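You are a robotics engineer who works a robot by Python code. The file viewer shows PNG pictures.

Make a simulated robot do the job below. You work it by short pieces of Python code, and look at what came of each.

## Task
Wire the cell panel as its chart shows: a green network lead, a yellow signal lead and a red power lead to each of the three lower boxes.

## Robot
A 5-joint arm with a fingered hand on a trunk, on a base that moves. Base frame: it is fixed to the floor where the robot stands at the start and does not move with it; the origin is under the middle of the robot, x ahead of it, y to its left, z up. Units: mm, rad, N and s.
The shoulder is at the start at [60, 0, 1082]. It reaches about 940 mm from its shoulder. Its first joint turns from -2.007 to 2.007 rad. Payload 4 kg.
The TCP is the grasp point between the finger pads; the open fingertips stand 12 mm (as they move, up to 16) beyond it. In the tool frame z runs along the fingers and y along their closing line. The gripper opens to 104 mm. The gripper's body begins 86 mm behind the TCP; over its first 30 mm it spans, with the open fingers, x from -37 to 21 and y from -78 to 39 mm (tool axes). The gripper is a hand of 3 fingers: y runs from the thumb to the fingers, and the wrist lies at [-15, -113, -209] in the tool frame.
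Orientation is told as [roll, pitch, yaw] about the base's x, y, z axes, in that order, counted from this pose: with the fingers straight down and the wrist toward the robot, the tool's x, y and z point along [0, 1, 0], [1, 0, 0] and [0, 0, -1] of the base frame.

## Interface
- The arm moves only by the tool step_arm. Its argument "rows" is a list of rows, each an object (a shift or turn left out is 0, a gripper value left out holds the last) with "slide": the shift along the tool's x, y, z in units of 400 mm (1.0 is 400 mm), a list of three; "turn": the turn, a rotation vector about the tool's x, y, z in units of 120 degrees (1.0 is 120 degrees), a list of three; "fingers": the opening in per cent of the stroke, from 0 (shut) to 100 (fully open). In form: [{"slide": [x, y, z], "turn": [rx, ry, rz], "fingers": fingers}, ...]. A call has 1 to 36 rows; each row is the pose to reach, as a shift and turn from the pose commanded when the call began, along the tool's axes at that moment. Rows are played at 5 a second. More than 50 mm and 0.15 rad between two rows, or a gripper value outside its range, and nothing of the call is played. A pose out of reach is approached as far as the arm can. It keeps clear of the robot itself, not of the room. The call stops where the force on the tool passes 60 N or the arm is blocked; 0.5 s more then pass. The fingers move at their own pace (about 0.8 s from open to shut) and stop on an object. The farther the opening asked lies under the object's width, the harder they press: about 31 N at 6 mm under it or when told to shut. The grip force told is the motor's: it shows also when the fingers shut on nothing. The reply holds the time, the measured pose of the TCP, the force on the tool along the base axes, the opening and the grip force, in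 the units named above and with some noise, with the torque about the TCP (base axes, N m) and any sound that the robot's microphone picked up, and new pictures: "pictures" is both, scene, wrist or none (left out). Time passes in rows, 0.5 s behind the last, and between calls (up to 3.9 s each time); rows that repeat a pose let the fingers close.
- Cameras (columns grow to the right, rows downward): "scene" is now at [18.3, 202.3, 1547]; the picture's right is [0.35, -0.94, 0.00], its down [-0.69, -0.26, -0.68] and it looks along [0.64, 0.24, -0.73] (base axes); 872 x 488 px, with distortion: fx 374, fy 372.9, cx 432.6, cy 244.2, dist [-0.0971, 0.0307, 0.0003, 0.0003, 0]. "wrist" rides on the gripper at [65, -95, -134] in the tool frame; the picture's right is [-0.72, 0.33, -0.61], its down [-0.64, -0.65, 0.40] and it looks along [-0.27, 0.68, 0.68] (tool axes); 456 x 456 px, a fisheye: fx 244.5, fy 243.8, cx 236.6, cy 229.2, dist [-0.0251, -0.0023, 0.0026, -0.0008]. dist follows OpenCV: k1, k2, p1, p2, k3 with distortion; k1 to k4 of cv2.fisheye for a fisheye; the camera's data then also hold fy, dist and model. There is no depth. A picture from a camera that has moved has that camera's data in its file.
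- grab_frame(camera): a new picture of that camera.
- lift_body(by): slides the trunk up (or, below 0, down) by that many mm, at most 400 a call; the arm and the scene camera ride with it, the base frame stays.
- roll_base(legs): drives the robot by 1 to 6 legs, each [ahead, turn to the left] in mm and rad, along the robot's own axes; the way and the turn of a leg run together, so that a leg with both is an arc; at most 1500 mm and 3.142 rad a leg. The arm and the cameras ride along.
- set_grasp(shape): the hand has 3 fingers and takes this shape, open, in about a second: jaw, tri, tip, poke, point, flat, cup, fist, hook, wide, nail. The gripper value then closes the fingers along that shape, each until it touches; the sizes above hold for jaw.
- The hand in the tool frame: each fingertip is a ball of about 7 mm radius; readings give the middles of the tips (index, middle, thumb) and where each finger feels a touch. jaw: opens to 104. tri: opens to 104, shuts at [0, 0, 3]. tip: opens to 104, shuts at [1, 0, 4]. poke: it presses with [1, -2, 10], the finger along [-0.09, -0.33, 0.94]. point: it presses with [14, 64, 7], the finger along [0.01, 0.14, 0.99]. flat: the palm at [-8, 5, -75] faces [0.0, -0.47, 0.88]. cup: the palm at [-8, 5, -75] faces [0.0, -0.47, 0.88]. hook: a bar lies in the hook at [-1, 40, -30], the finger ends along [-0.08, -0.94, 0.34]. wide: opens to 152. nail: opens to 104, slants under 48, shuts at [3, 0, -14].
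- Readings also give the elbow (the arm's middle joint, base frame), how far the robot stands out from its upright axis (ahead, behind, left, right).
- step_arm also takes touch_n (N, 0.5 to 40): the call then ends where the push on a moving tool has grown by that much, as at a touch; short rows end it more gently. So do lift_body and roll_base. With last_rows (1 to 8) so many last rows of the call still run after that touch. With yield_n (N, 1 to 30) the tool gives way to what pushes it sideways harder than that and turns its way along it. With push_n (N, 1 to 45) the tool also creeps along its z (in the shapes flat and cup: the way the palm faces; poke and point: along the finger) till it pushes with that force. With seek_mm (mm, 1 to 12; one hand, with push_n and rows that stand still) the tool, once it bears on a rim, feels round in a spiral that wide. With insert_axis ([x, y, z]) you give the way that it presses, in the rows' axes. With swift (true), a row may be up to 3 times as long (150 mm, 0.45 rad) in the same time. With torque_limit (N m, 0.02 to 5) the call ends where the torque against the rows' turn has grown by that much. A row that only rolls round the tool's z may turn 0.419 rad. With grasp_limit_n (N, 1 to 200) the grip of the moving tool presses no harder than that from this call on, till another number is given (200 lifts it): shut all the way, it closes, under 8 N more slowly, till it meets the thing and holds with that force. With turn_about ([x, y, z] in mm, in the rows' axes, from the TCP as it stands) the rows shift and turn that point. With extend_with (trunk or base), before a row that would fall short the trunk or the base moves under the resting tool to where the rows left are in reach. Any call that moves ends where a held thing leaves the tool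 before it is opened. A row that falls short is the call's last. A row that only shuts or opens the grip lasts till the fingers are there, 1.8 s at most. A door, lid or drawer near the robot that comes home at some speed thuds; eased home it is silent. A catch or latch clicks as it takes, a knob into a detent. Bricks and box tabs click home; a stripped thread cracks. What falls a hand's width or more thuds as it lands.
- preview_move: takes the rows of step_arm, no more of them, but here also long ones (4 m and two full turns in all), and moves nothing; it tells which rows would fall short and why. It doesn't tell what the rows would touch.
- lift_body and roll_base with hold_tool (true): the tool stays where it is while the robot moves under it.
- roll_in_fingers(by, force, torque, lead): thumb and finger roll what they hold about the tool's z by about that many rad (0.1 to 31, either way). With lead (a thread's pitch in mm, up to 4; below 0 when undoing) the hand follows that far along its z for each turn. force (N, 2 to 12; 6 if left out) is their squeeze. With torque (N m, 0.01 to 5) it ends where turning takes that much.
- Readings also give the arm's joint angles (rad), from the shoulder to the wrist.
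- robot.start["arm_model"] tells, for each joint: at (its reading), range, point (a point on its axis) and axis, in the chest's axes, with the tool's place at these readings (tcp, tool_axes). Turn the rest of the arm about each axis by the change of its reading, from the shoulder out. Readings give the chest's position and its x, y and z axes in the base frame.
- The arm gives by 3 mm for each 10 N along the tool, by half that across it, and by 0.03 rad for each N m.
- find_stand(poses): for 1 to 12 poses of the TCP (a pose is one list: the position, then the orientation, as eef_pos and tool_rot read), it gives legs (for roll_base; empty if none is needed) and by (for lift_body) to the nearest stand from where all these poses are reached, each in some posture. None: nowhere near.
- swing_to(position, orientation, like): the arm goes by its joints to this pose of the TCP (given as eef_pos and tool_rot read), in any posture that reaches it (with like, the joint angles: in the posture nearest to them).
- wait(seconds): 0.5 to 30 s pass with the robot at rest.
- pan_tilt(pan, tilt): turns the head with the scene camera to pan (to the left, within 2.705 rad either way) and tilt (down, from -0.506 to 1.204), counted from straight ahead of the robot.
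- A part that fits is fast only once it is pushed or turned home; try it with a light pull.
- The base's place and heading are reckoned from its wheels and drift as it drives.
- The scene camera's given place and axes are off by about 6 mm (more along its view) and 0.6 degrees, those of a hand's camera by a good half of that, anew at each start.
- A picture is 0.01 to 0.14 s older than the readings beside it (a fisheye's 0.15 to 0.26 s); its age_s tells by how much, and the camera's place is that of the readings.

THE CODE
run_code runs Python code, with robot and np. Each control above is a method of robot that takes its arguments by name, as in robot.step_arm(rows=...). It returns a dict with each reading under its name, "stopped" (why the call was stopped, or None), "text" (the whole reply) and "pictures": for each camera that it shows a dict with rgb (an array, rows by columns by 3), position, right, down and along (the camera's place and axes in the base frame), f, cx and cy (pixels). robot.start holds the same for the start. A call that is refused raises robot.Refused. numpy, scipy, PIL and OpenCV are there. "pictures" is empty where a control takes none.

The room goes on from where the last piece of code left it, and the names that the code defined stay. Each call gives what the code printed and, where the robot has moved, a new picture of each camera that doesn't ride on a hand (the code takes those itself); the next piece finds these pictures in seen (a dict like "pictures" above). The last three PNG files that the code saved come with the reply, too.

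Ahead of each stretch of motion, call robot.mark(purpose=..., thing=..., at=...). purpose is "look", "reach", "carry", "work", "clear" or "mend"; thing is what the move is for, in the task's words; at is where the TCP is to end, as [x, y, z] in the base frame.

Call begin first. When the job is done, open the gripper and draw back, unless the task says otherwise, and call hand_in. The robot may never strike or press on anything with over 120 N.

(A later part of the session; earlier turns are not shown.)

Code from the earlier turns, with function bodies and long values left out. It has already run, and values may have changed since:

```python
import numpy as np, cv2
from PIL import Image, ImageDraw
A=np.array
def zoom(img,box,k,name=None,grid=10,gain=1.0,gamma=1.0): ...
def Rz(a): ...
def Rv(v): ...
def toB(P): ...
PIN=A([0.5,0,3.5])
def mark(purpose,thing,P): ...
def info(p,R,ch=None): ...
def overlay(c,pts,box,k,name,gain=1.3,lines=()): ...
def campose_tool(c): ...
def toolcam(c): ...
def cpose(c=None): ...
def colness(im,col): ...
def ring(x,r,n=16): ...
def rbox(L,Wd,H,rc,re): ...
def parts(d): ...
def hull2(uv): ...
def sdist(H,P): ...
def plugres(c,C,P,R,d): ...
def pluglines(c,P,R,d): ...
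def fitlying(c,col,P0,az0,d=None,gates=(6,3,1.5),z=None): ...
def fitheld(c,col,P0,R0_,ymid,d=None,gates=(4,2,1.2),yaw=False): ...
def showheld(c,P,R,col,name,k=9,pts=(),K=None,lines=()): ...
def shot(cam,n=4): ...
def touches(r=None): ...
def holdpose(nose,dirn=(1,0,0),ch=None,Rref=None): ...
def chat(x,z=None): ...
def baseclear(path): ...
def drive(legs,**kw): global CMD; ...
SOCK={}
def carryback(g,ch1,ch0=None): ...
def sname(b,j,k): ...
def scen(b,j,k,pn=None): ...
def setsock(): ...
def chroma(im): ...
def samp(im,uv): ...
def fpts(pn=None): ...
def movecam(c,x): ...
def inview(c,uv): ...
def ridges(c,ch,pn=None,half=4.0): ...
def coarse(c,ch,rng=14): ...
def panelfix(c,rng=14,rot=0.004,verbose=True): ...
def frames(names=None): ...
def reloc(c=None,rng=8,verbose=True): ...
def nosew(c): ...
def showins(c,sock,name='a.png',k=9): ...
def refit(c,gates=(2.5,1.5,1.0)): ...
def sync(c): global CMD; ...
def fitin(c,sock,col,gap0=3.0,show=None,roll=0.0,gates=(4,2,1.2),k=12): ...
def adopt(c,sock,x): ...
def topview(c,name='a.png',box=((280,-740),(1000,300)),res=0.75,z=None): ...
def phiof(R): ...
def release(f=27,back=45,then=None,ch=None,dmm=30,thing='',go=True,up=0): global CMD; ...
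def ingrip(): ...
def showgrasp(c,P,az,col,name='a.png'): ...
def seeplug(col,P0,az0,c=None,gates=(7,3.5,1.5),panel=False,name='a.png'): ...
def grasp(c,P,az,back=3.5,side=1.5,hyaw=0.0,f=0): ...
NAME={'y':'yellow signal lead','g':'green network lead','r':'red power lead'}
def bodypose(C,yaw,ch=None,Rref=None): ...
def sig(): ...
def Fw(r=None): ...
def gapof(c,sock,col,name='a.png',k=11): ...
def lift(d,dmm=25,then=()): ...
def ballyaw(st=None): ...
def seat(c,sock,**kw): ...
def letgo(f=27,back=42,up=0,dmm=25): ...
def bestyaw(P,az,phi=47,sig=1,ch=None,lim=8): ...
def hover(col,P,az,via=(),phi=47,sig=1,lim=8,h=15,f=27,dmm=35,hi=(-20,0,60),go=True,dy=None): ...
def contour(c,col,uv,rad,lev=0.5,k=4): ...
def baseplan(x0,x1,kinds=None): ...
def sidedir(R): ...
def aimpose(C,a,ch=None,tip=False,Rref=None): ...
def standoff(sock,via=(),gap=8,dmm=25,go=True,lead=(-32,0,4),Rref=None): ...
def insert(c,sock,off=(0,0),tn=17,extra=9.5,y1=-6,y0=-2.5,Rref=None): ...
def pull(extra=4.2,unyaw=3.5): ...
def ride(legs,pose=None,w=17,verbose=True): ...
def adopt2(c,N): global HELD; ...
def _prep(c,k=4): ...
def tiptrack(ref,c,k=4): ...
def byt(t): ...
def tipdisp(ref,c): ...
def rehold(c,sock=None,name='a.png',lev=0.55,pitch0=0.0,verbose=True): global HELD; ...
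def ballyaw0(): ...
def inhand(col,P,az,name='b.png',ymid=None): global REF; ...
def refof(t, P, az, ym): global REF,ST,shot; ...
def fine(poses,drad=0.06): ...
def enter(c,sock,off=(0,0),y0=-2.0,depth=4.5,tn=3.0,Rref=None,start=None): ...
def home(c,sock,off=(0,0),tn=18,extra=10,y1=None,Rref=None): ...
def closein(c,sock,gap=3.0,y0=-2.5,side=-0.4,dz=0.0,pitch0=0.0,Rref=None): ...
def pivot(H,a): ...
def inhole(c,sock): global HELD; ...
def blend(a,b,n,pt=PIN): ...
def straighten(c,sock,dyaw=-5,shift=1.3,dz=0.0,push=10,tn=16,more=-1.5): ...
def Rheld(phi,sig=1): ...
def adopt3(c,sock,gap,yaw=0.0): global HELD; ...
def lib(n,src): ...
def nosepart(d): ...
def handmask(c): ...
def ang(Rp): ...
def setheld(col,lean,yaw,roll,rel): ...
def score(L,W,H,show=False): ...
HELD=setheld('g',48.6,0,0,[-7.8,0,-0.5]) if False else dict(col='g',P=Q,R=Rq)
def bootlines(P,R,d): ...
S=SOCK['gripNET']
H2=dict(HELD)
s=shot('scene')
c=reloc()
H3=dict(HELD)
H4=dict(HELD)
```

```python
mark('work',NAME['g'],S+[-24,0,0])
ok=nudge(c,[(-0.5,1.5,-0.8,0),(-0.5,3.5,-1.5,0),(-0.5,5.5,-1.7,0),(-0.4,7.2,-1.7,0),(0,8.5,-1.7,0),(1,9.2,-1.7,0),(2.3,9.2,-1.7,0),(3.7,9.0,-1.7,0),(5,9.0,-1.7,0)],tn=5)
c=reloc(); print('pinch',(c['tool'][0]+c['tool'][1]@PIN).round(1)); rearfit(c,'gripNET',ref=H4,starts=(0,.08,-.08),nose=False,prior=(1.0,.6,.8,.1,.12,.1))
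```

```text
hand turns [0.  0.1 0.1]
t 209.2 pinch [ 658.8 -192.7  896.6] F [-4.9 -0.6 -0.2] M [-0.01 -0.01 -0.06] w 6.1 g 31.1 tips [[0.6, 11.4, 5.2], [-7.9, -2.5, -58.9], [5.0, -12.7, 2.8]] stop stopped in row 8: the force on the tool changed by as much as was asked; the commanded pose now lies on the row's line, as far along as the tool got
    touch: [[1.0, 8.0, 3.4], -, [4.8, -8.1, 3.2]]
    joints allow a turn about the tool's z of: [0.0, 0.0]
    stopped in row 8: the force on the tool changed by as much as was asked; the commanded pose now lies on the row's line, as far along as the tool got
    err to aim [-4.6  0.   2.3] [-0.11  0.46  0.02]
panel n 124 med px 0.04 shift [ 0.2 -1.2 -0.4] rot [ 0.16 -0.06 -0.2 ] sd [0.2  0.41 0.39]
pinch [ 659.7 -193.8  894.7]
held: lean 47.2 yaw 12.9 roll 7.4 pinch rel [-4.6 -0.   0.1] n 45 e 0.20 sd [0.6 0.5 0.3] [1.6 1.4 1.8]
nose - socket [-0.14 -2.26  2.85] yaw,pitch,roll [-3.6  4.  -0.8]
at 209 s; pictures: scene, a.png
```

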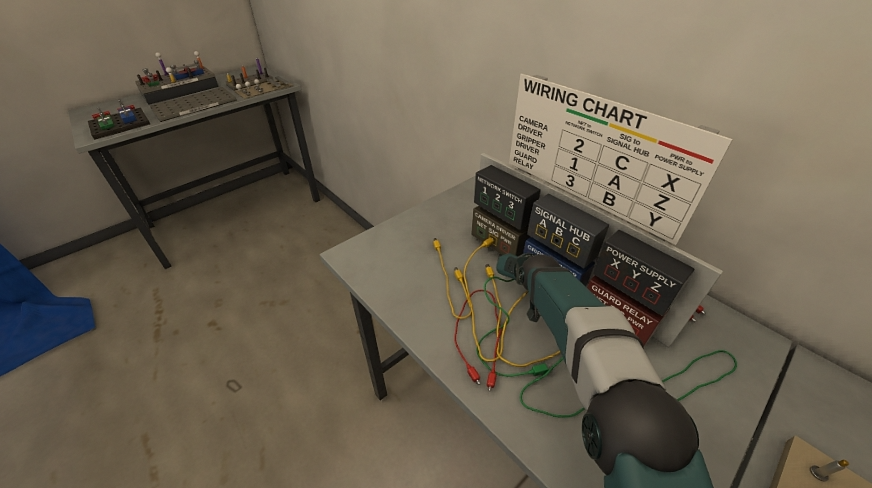

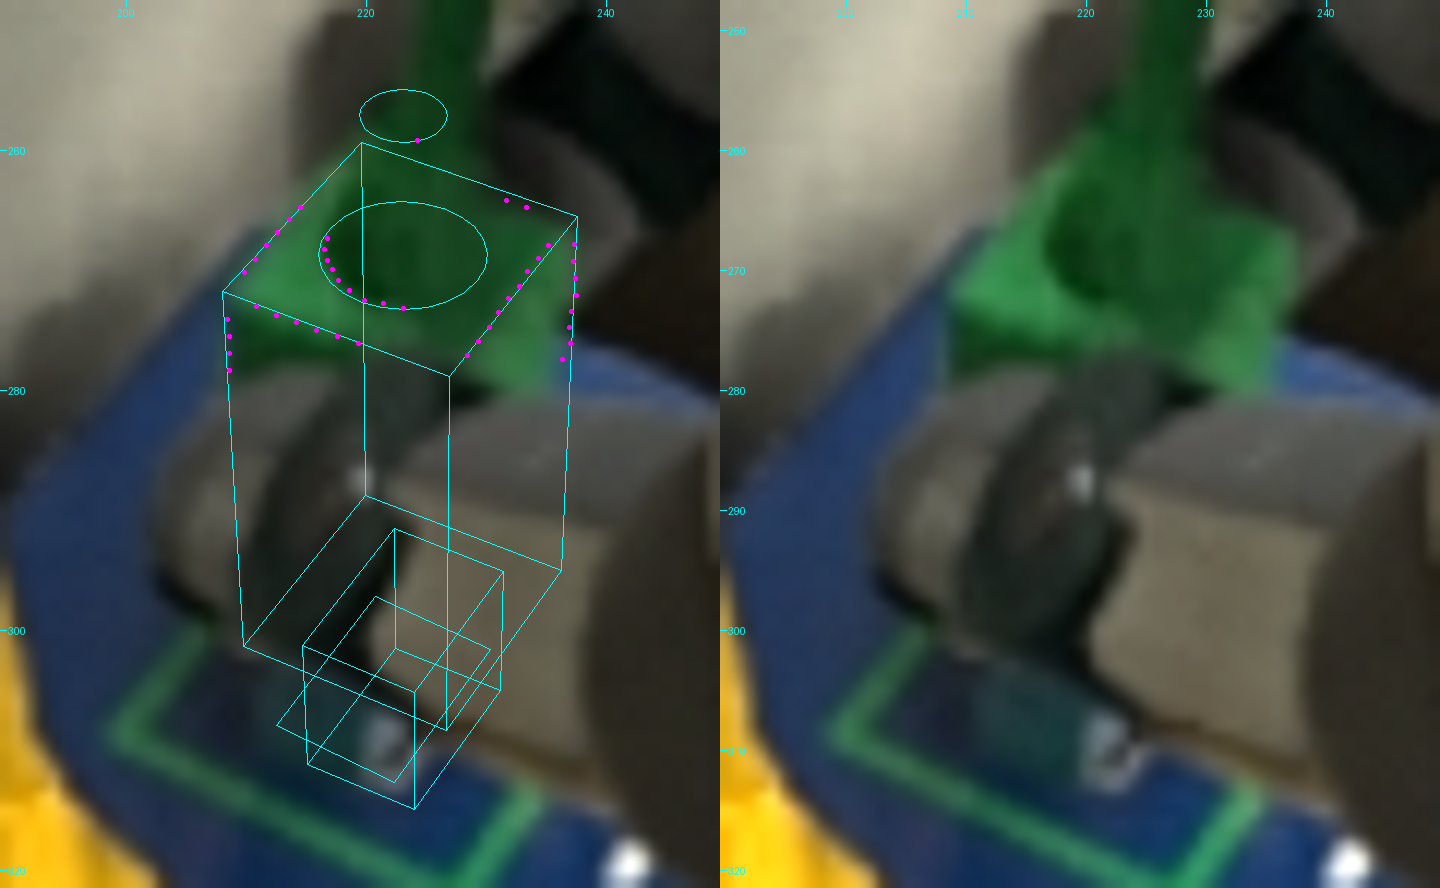

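```python
c8=shot('wrist',n=10); c['rgb']=c8['rgb']
hole=[[S+[0,a*6.5,b*4.5] for a,b in ((1,1),(1,-1),(-1,-1),(-1,1),(1,1))]]
box=(202,296,232,320); I=overlay(c['fix'],[],box,26,None,lines=hole,gain=3.2); cc=dict(c['fix'],rgb=c8['rgb']); J=zoom(cc,box,26,None,2,gain=3.6,gamma=1.0)
O=Image.new('RGB',(I.width*2,I.height)); O.paste(I,(0,0)); O.paste(J,(I.width,0)); O.save('a.png')
```

```text
at 209 s; pictures: a.png
```

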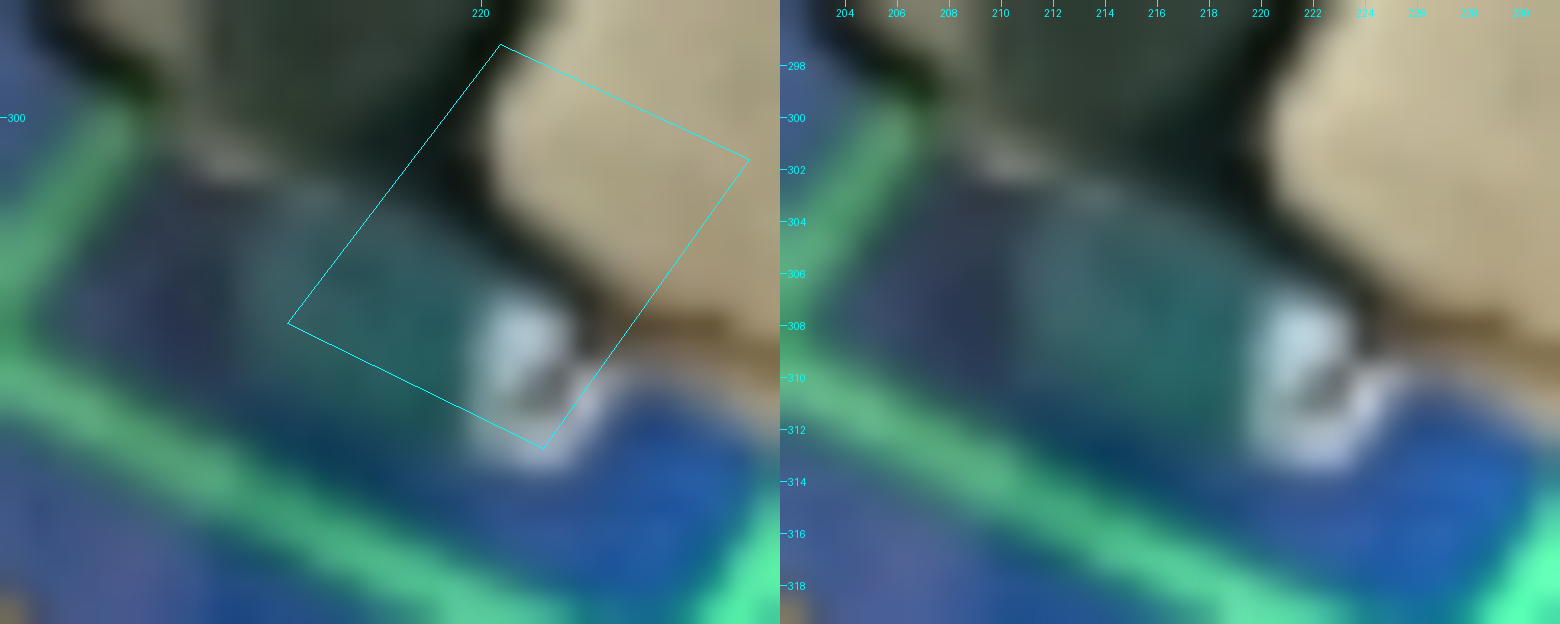

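```python
ok=nudge(c,[(-1.5,0.3,0,0),(-2,1.3,0.3,-1),(-2,2.1,0.4,-2),(-1,2.2,0.4,-2),(0.5,2.2,0.4,-2),(2,2.2,0.4,-2),(3.5,2.2,0.4,-2),(5,2.2,0.4,-2)],tn=7)
c=reloc(); print('pinch',(c['tool'][0]+c['tool'][1]@PIN).round(1))
def nosezoom(c,sock,name='b.png'):
    S=SOCK[sock]; hole=[[S+[0,a*6.5,b*4.5] for a,b in ((1,1),(1,-1),(-1,-1),(-1,1),(1,1))]] if sock[-3:]=='NET' or sock in '123' else [S+ring(0,3.0,24)[list(range(24))+[0]]]
    box=(198,250,244,322); I=overlay(c['fix'],[],box,13,None,lines=hole,gain=2.4); J=zoom(c['fix'],box,13,None,4,gain=2.8)
    O=Image.new('RGB',(I.width*2,I.height)); O.paste(I,(0,0)); O.paste(J,(I.width,0)); O.save(name)
nosezoom(c,'gripNET')
```

```text
hand turns [-1.1 -1.2  1.1]
t 211.0 pinch [ 660.8 -192.7  894.7] F [-5.8 -3.5 -0.2] M [ 0.04  0.04 -0.15] w 6.1 g 31.1 tips [[0.6, 11.4, 5.2], [-7.9, -2.5, -58.9], [0.8, -13.3, 1.6]] stop stopped in row 7: the force on the tool changed by as much as was asked; the commanded pose now lies on the row's line, as far along as the tool got
    touch: [[1.0, 7.0, 3.9], -, [0.0, -9.2, 2.9]]
    joints allow a turn about the tool's z of: [0.0, 0.0]
    stopped in row 7: the force on the tool changed by as much as was asked; the commanded pose now lies on the row's line, as far along as the tool got
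    err to aim [-3.9 -1.  -0.3] [-0.07  0.36 -0.05]
panel n 123 med px 0.05 shift [-0.6  0.5 -1.7] rot [ 0.12 -0.07  0.05] sd [0.2  0.38 0.39]
pinch [ 659.7 -193.   893.4]
at 211 s; pictures: scene, b.png
```

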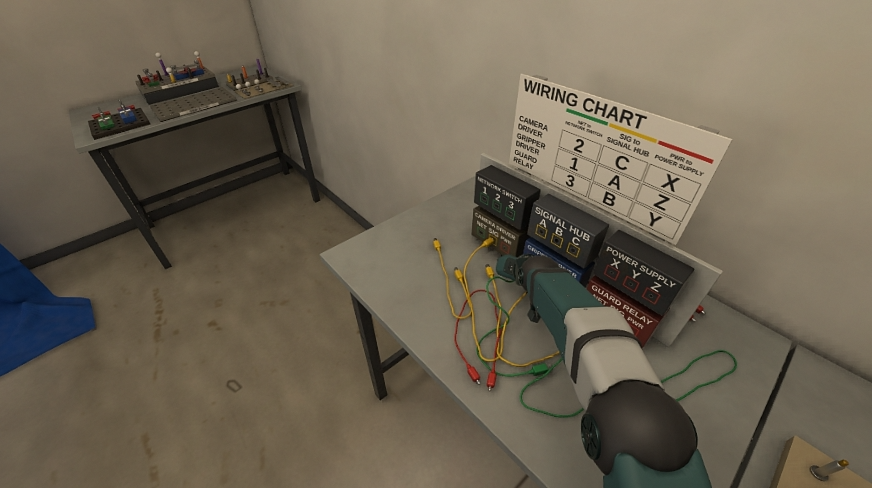

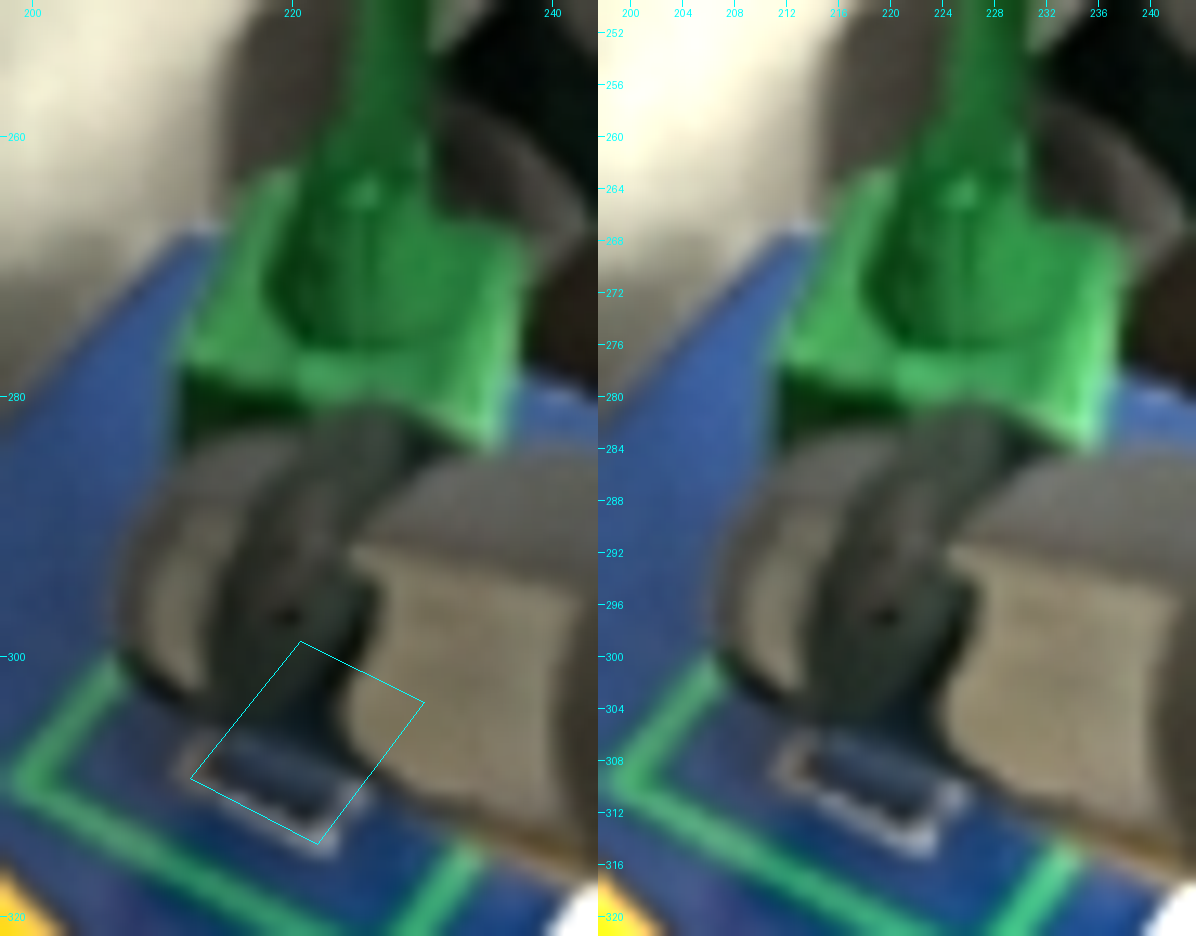

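```python
lib(38,'''
def rearin(c,sock,depth=2.0,name='a.png',starts=((0,0,0),(6,0,-8),(-5,0,5),(6,-4,-8),(0,-4,0),(12,0,-14)),lat=.5,pin=1.0):
    """plug seen from behind with its nose in the mouth; it also has to lie between the pads"""
    global HELD
    d=DIM[HELD['col']]; S=SOCK[sock]; best=None; r_=d['L']/2+d['nl']; m=A([r_,0,0]); p,R=c['tool']
    for yw,pt,rl in starts:
        Rp=Rz(np.radians(yw))@Ry(-np.radians(pt))@Rv(A([np.radians(rl),0,0])); P=S+[depth,0,0]-Rp[:,0]*r_
        B=[E6[0],E6[1],E6[2]]+[np.r_[-np.cross(e,m),e] for e in np.eye(3)]
        (Q,Rq),x,K,e,sd=edgefit(c['fix'],P,Rp,d,B,iters=(3,2,1.3,1),prior=A([pin,lat,lat,.15,.12,.12]),mask=rearmask(c),nose=False,boot=True)
        sc=len(K)*(1-e/.8)
        if best is None or sc>best[0]: best=(sc,Q,Rq,K,e,sd)
    _,Q,Rq,K,e,sd=best; N=Q+Rq[:,0]*r_; HELD=dict(HELD,P=R.T@(Q-p),R=R.T@Rq)
    print(sock,'nose',(N-S).round(1),'gap %.1f'%(d['nl']-(N-S)[0]),'yaw,pitch,roll',ang(Rq),'n %d e %.2f'%(len(K),e),'|',heldinfo())
    cam=c['fix']; box=[192,250,246,322]; k=12; I=overlay(cam,[],box,k,None,lines=(boxlines(Q,Rq,d) if 'nw' in d else pluglines(cam,Q,Rq,d))+bootlines(Q,Rq,d),gain=2.0); D=ImageDraw.Draw(I)
    for a in (K-box[:2]+.5)*k: D.ellipse([a[0]-2,a[1]-2,a[0]+2,a[1]+2],fill=(255,0,255))
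    O=Image.new('RGB',(I.width*2,I.height)); O.paste(I,(0,0)); O.paste(zoom(cam,box,k,None,10,gain=2.4),(I.width,0)); O.save(name); return N-S,ang(Rq)
''')
rearin(c,'gripNET',1.5)
```

```text
gripNET nose [1.2 0.3 0.2] gap 10.6 yaw,pitch,roll [ 0.3 -0.5 -7.5] n 52 e 0.20 | lean 52.4 yaw 9.5 roll 2.8 pinch rel [-5.8  0.5 -0.9]
at 211 s; pictures: a.png
```

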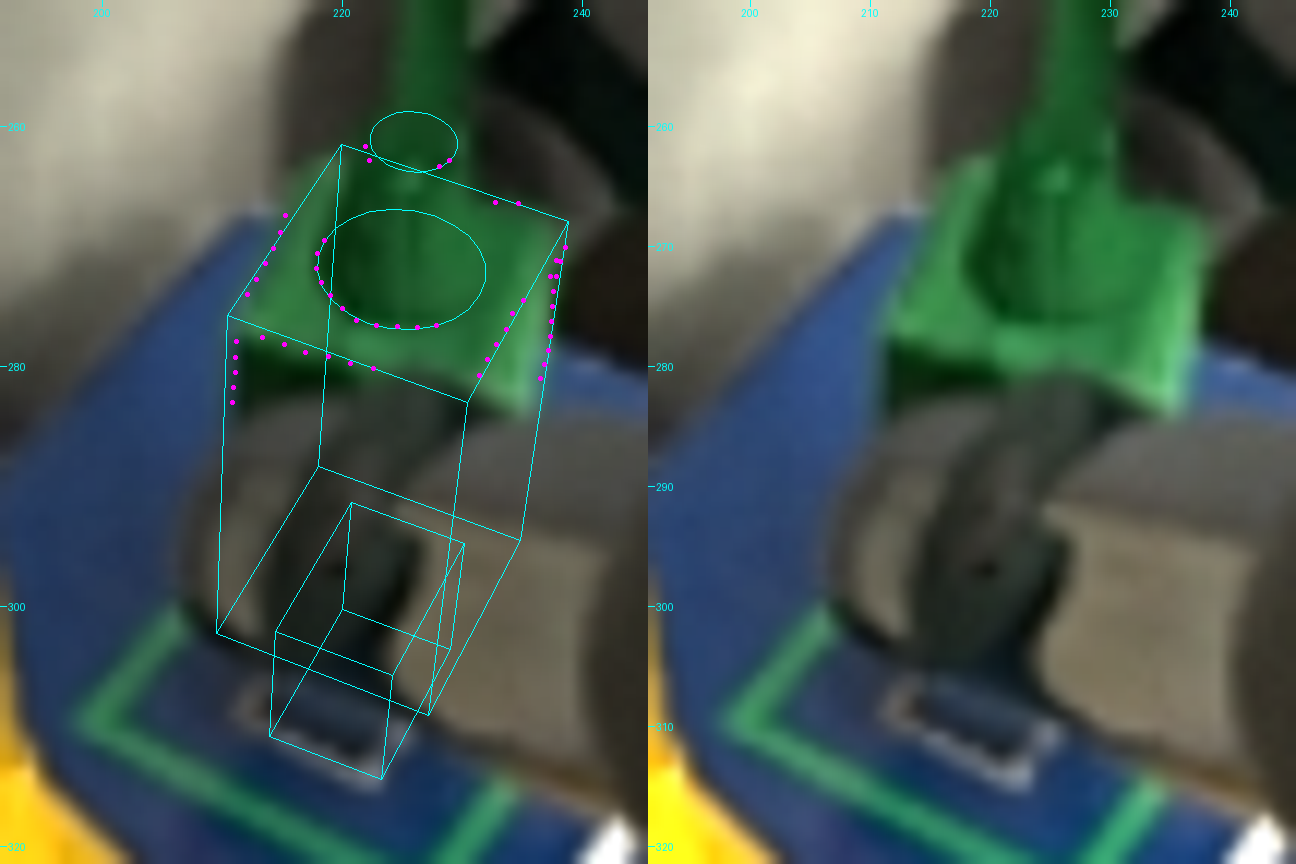

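```python
for st in ((3,0,-12),(6,0,-16),(3,-3,-12),(9,0,-18)):
    rearin(c,'gripNET',1.0,starts=(st,),lat=1.5,name='a.png' if st==(6,0,-16) else 'z.png')
```

```text
gripNET nose [0.8 1.1 0.6] gap 11.0 yaw,pitch,roll [ 1.8 -0.  -8.8] n 53 e 0.19 | lean 51.7 yaw 8.0 roll 1.4 pinch rel [-5.4  0.6 -1. ]
gripNET nose [1.1 0.4 0.6] gap 10.7 yaw,pitch,roll [  5.   -0.3 -15.8] n 25 e 0.14 | lean 51.3 yaw 4.9 roll -5.6 pinch rel [-5.6  3.2 -0.4]
gripNET nose [0.6 1.  0.7] gap 11.2 yaw,pitch,roll [ 1.8 -0.1 -9.5] n 54 e 0.18 | lean 51.7 yaw 8.0 roll 0.7 pinch rel [-5.2  0.7 -1.1]
gripNET nose [0.9 0.4 0.4] gap 10.9 yaw,pitch,roll [ 10.3   1.6 -17.9] n 8 e 0.24 | lean 48.5 yaw -0.1 roll -7.8 pinch rel [-5.   5.6  1.9]
at 211 s; pictures: a.png, z.png
```

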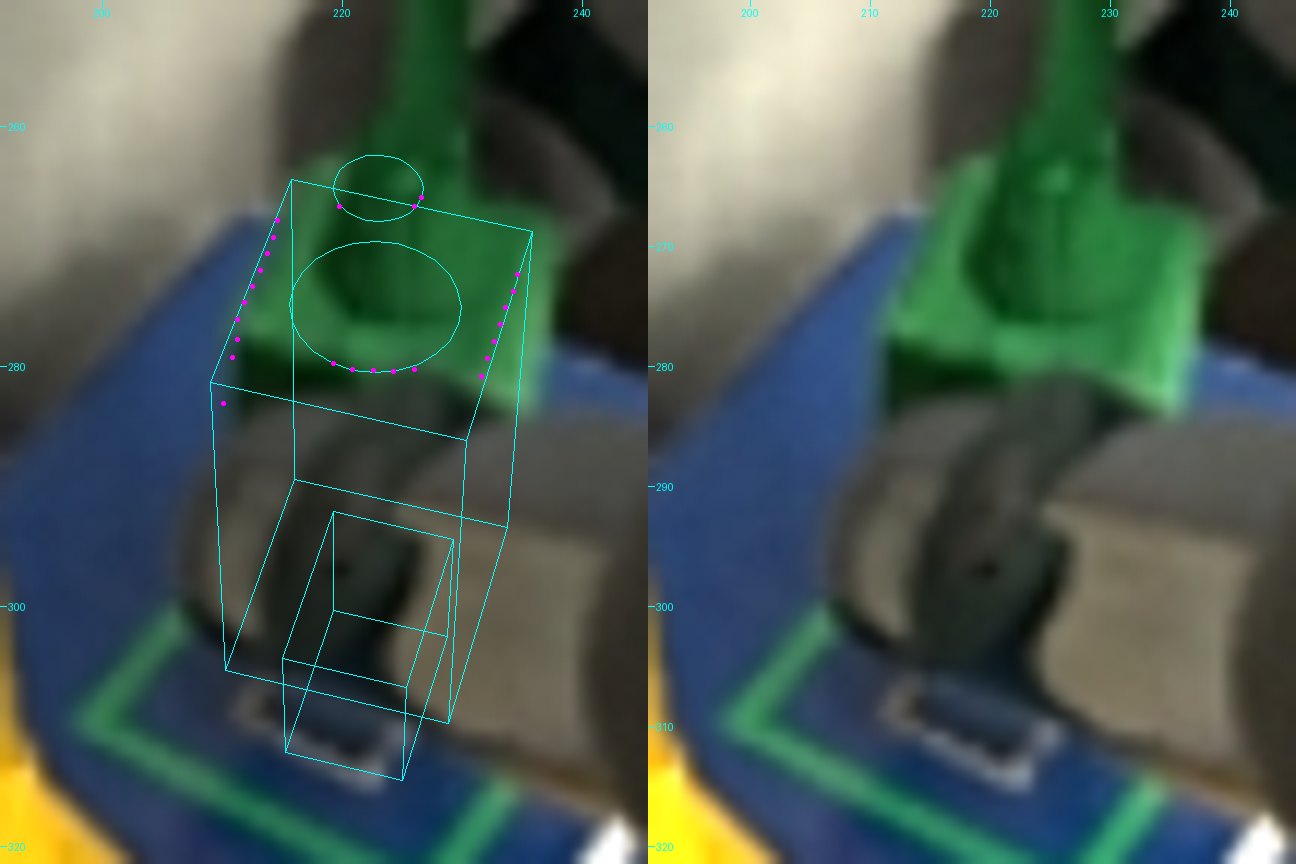

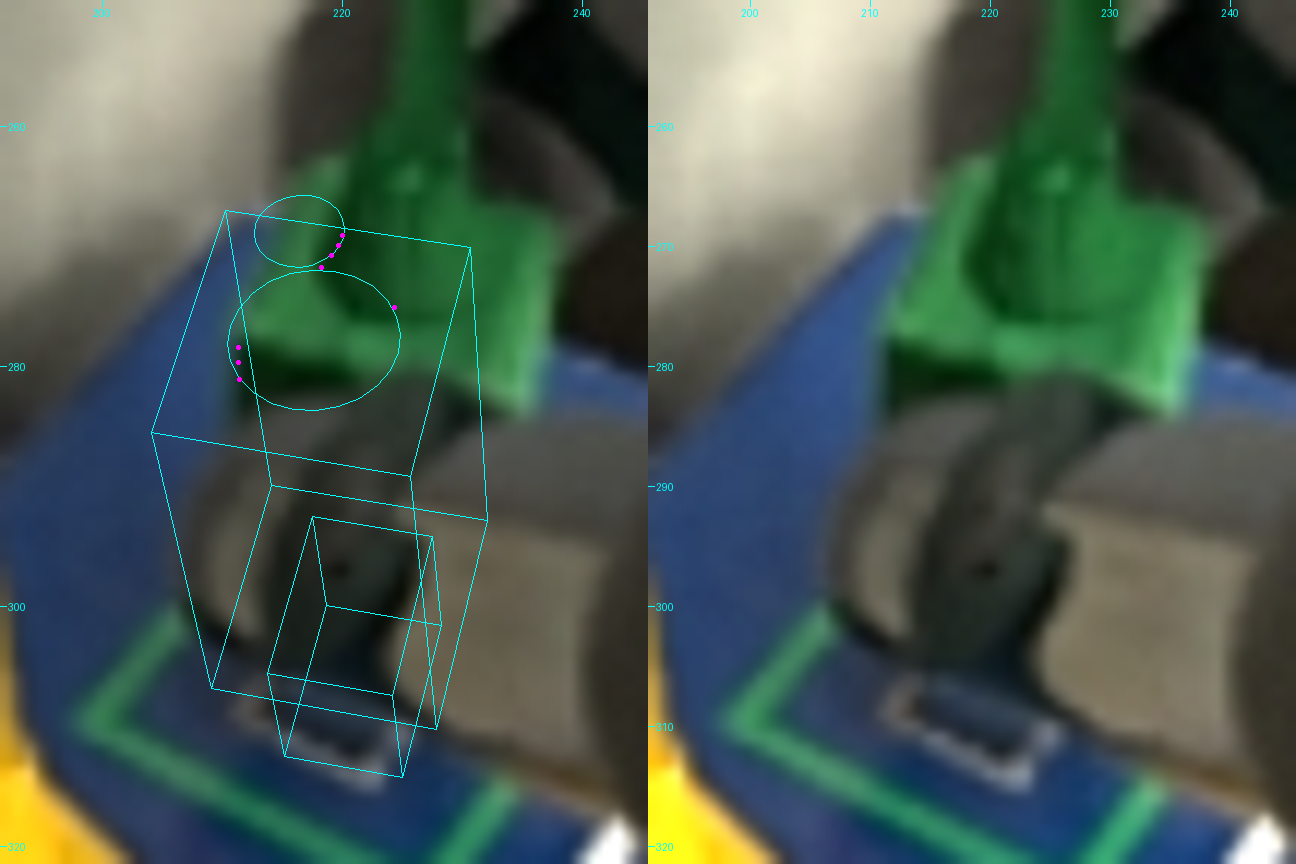

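```python
lib(39,'''
def nudge2(c,steps,tn=12,hold=1,**kw):
    """steps: (du,dv,dz,yaw,pitch) of the hand about the pinch; the roll about the plug follows"""
    sync(c); p,R=cmdpose(); P=p+R@PIN; poses=[]
    for du,dv,dz,yw,pt in steps:
        poses.append(fit5(P+[du,dv,dz],Rz(np.radians(yw))@Ry(-np.radians(pt))@R,[1,0,0])[:2])
    print('hand turns',np.degrees(rv(poses[-1][1]@R.T)).round(1),'reach %.3f'%max(wik(*g)[2] for g in poses)); assert max(wik(*g)[2] for g in poses)<0.99
    r=play(poses+poses[-1:]*hold,touch_n=tn,**kw); return 'snap' in r['text'] or 'click' in r['text']
''')
ok=nudge2(c,[(-0.7,-0.6,-0.5,-.5,1.3),(-0.8,-1.0,-1.0,-1,2.7),(-0.5,-1.1,-1.3,-1.3,4),(0.3,-1.1,-1.3,-1.5,5),(1.5,-1.0,-0.9,-1.5,5.3),(2.8,-0.8,-0.5,-1.5,5.3),(4,-0.6,-0.2,-1.5,5.3)],tn=6)
c=reloc(); print('pinch',(c['tool'][0]+c['tool'][1]@PIN).round(1)); n,Rp=nosew(c); rearin(c,'gripNET',n[0]-S[0],lat=.8,starts=((0,0,0),(3,0,-5),(-3,0,3),(0,3,0),(2,3,-5)))
```

```text
hand turns [ 9.7 -5.2 -1.9] reach 0.931
t 213.1 pinch [ 660.  -195.3  891. ] F [-6.4 -1.7 -1.6] M [ 0.04  0.05 -0.08] w 5.9 g 30.9 tips [[0.6, 11.4, 5.2], [-7.9, -2.5, -58.9], [-1.8, -12.1, 2.2]] stop stopped in row 8: the force on the tool changed by as much as was asked; the commanded pose now lies on the row's line, as far along as the tool got
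    touch: [[1.0, 7.7, 4.2], -, [-1.0, -7.6, 2.8]]
    joints allow a turn about the tool's z of: [0.0, 0.0]
    stopped in row 8: the force on the tool changed by as much as was asked; the commanded pose now lies on the row's line, as far along as the tool got
    err to aim [-3.6 -1.7 -2.3] [-0.19  0.51  0.06]
panel n 138 med px 0.05 shift [0.8 1.  0.4] rot [ 0.24 -0.12  0.15] sd [0.21 0.24 0.36]
pinch [ 659.8 -194.6  890.7]
gripNET nose [0.4 0.3 0.3] gap 11.4 yaw,pitch,roll [ 4.3  2.5 -4.6] n 48 e 0.19 | lean 54.1 yaw 3.2 roll -3.5 pinch rel [-5.1  1.1 -2.1]
at 213 s; pictures: scene, a.png
```

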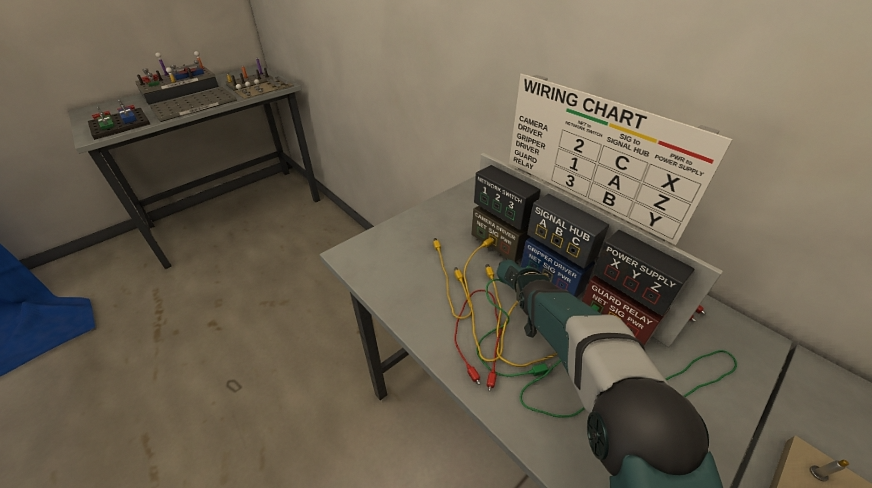

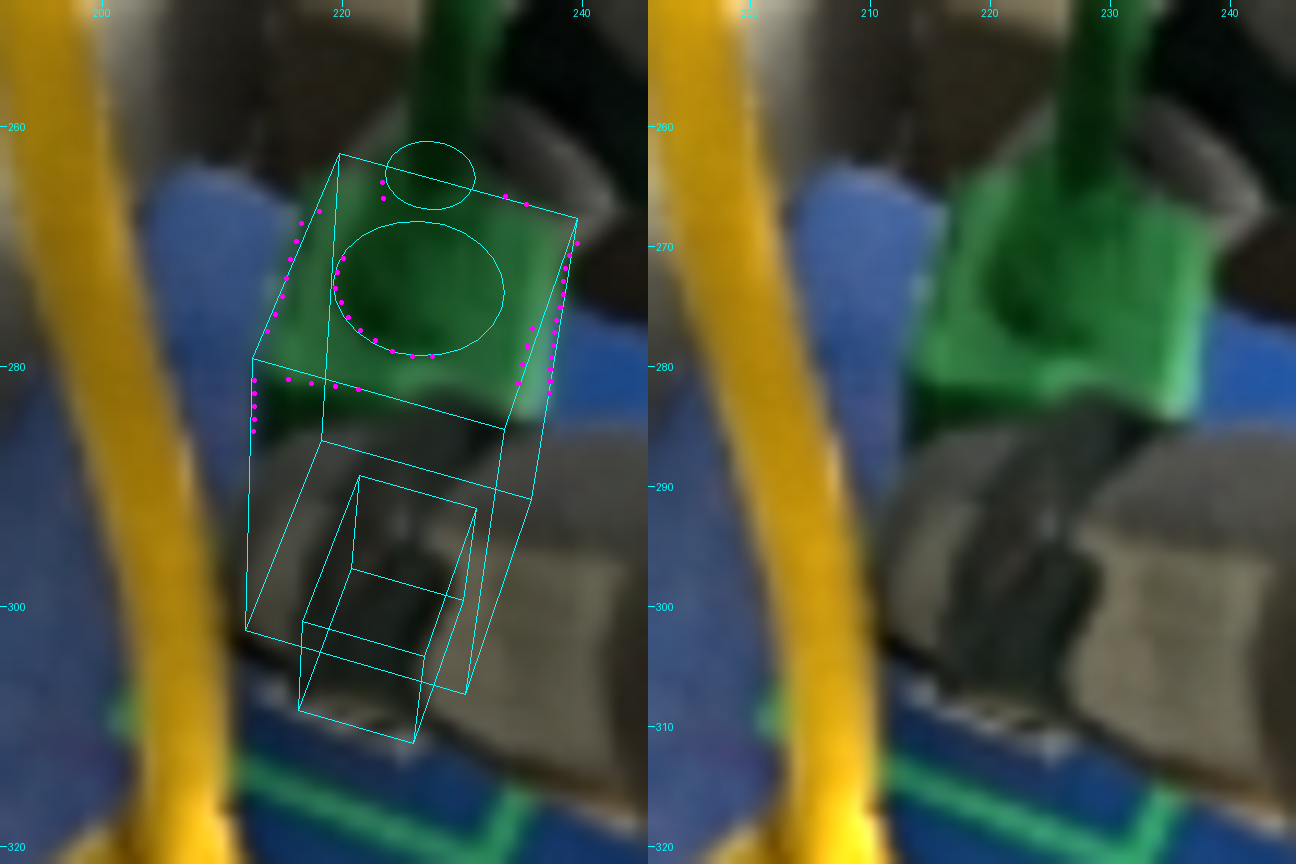

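```python
mark('mend',NAME['g'],S+[-36,0,0])
ok=nudge2(c,[(-2.5,0,0.3,0,0),(-5,-0.3,0.5,0,0),(-7,-0.5,0.6,0,0)],tn=20,hold=0)
c=reloc(); print('pinch',(c['tool'][0]+c['tool'][1]@PIN).round(1)); nosezoom(c,'gripNET'); zoom(c,(0,0,456,456),2,'c.png',grid=50,gain=1.4)
```

```text
hand turns [ 1.2 -0.  -0. ] reach 0.900
t 214.2 pinch [ 654.  -191.7  893.5] F [ 0.3 -0.3  0. ] M [ 0.   -0.01  0.02] w 4.9 g 13.7 tips [[3.1, 7.9, 4.1], [-7.9, -2.5, -58.9], [-9.9, -13.2, 1.4]] stop None
    touch: [[0.4, 5.7, 4.2], -, [-7.3, -9.4, 2.3]]
    joints allow a turn about the tool's z of: [0.0, 0.0]
    err to aim [1.2 3.4 2.2] [-0.14  0.15  0.13]
panel n 132 med px 0.05 shift [-0.2 -1.  -1.4] rot [ 0.18 -0.16 -0.09] sd [0.23 0.33 0.44]
pinch [ 654.3 -193.4  892. ]
at 215 s; pictures: scene, b.png, c.png
```

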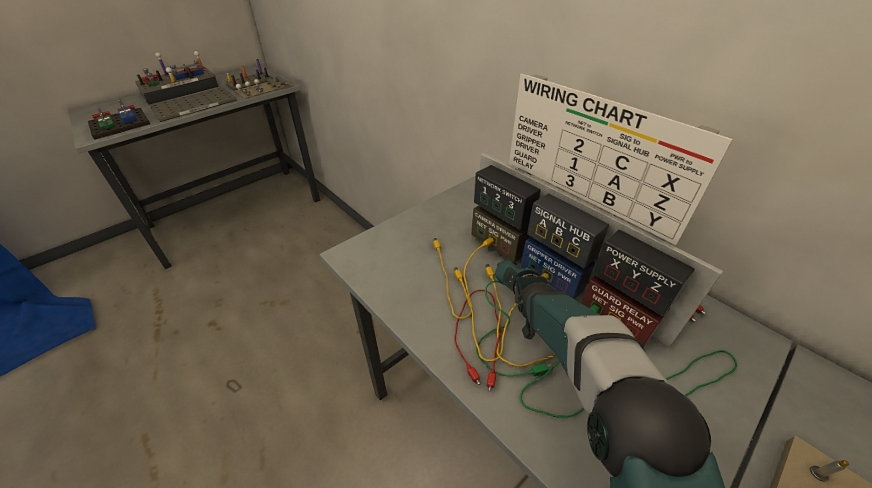

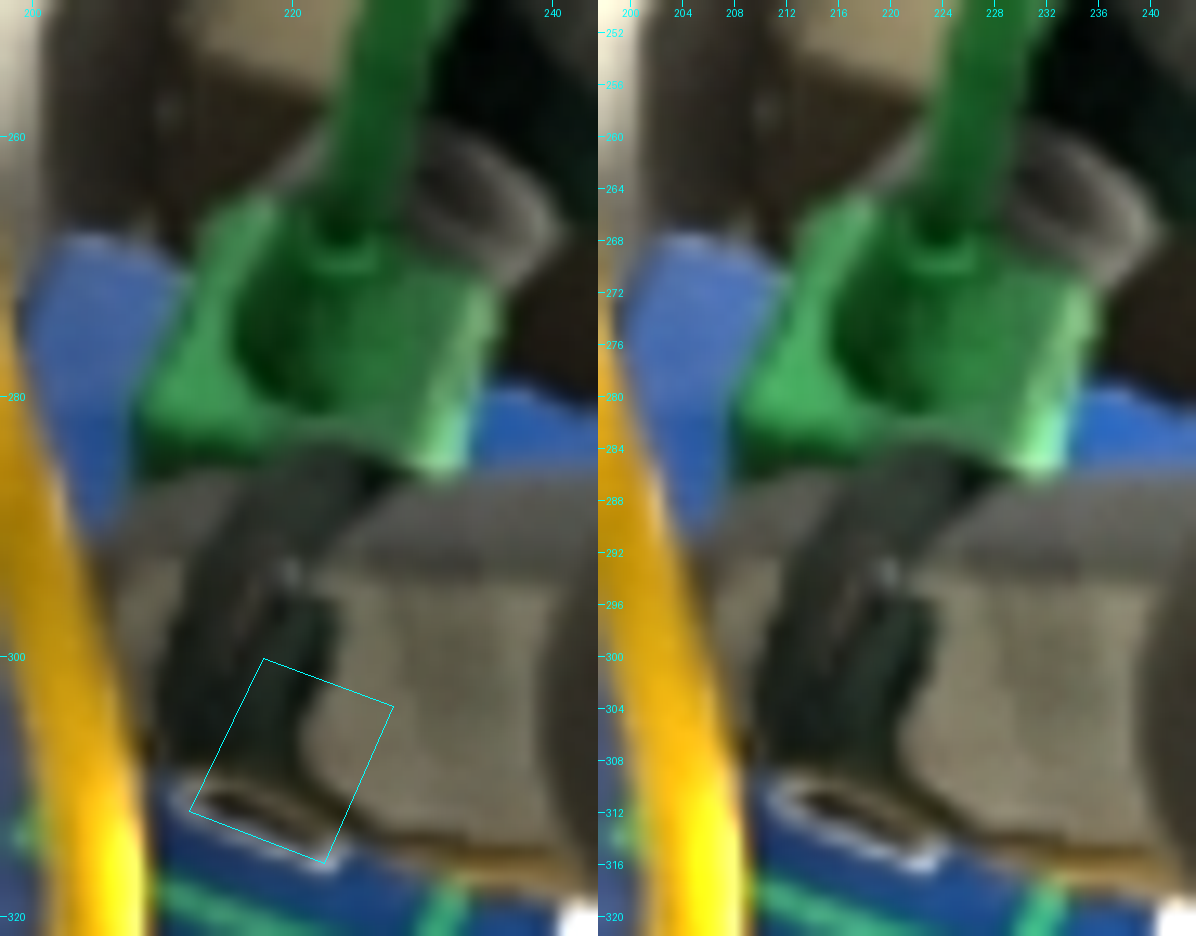

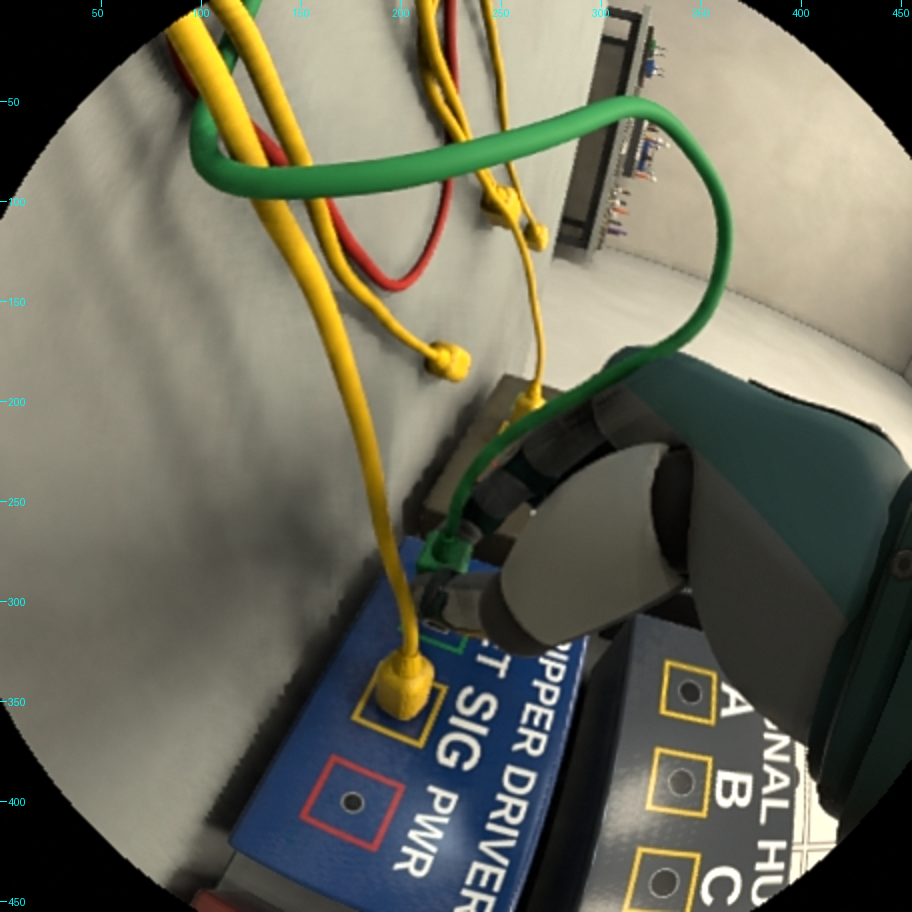

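```python
def rheld(lean,yaw,roll,m=(0.8,-0.8,3.6),back=7.5,col='g',s=-1):
    H=fakeheld(col,lean,s); Rt=H['R']@Rz(np.radians(s*yaw))@Rv(A([np.radians(-s*roll),0,0])); return dict(col=col,R=Rt,P=A(m,float)+Rt@A([back,0,.5]))
c['st']=dict(c['st'],fingertips=[[1,10,4],[-8,-2,-59],[0.5,-14,2.5]])
for a in ((54,2,0),(56,0,0),(52,4,2),(58,4,0)):
    rearfit(c,'gripNET',ref=rheld(*a),starts=(0,),nose=False,prior=(1.0,.7,1.2,.1,.12,.1),name='a.png' if a[0]==54 else 'z.png')
```

```text
held: lean 56.9 yaw -0.4 roll 5.8 pinch rel [-7.7  1.3  0.7] n 46 e 0.19 sd [0.7 0.5 0.2] [1.4 1.4 2.5]
nose - socket [-2.48  3.51 -2.84] yaw,pitch,roll [ 7.8 -0.1  5.7]
held: lean 57.2 yaw -1.3 roll 6.0 pinch rel [-7.6  1.2  0.8] n 47 e 0.18 sd [0.8 0.5 0.2] [1.4 1.4 2.6]
nose - socket [-2.69  4.17 -3.06] yaw,pitch,roll [ 8.8 -0.4  5.9]
held: lean 56.8 yaw 0.4 roll 6.0 pinch rel [-7.9  1.4  0.7] n 46 e 0.19 sd [0.7 0.6 0.2] [1.4 1.4 2.4]
nose - socket [-2.29  3.05 -2.75] yaw,pitch,roll [7.  0.1 5.9]
held: lean 57.2 yaw -0.2 roll 5.9 pinch rel [-7.7  1.3  0.7] n 44 e 0.17 sd [0.8 0.6 0.2] [1.3 1.5 3.1]
nose - socket [-2.48  3.41 -3.01] yaw,pitch,roll [ 7.6 -0.4  5.8]
at 215 s; pictures: a.png, z.png
```

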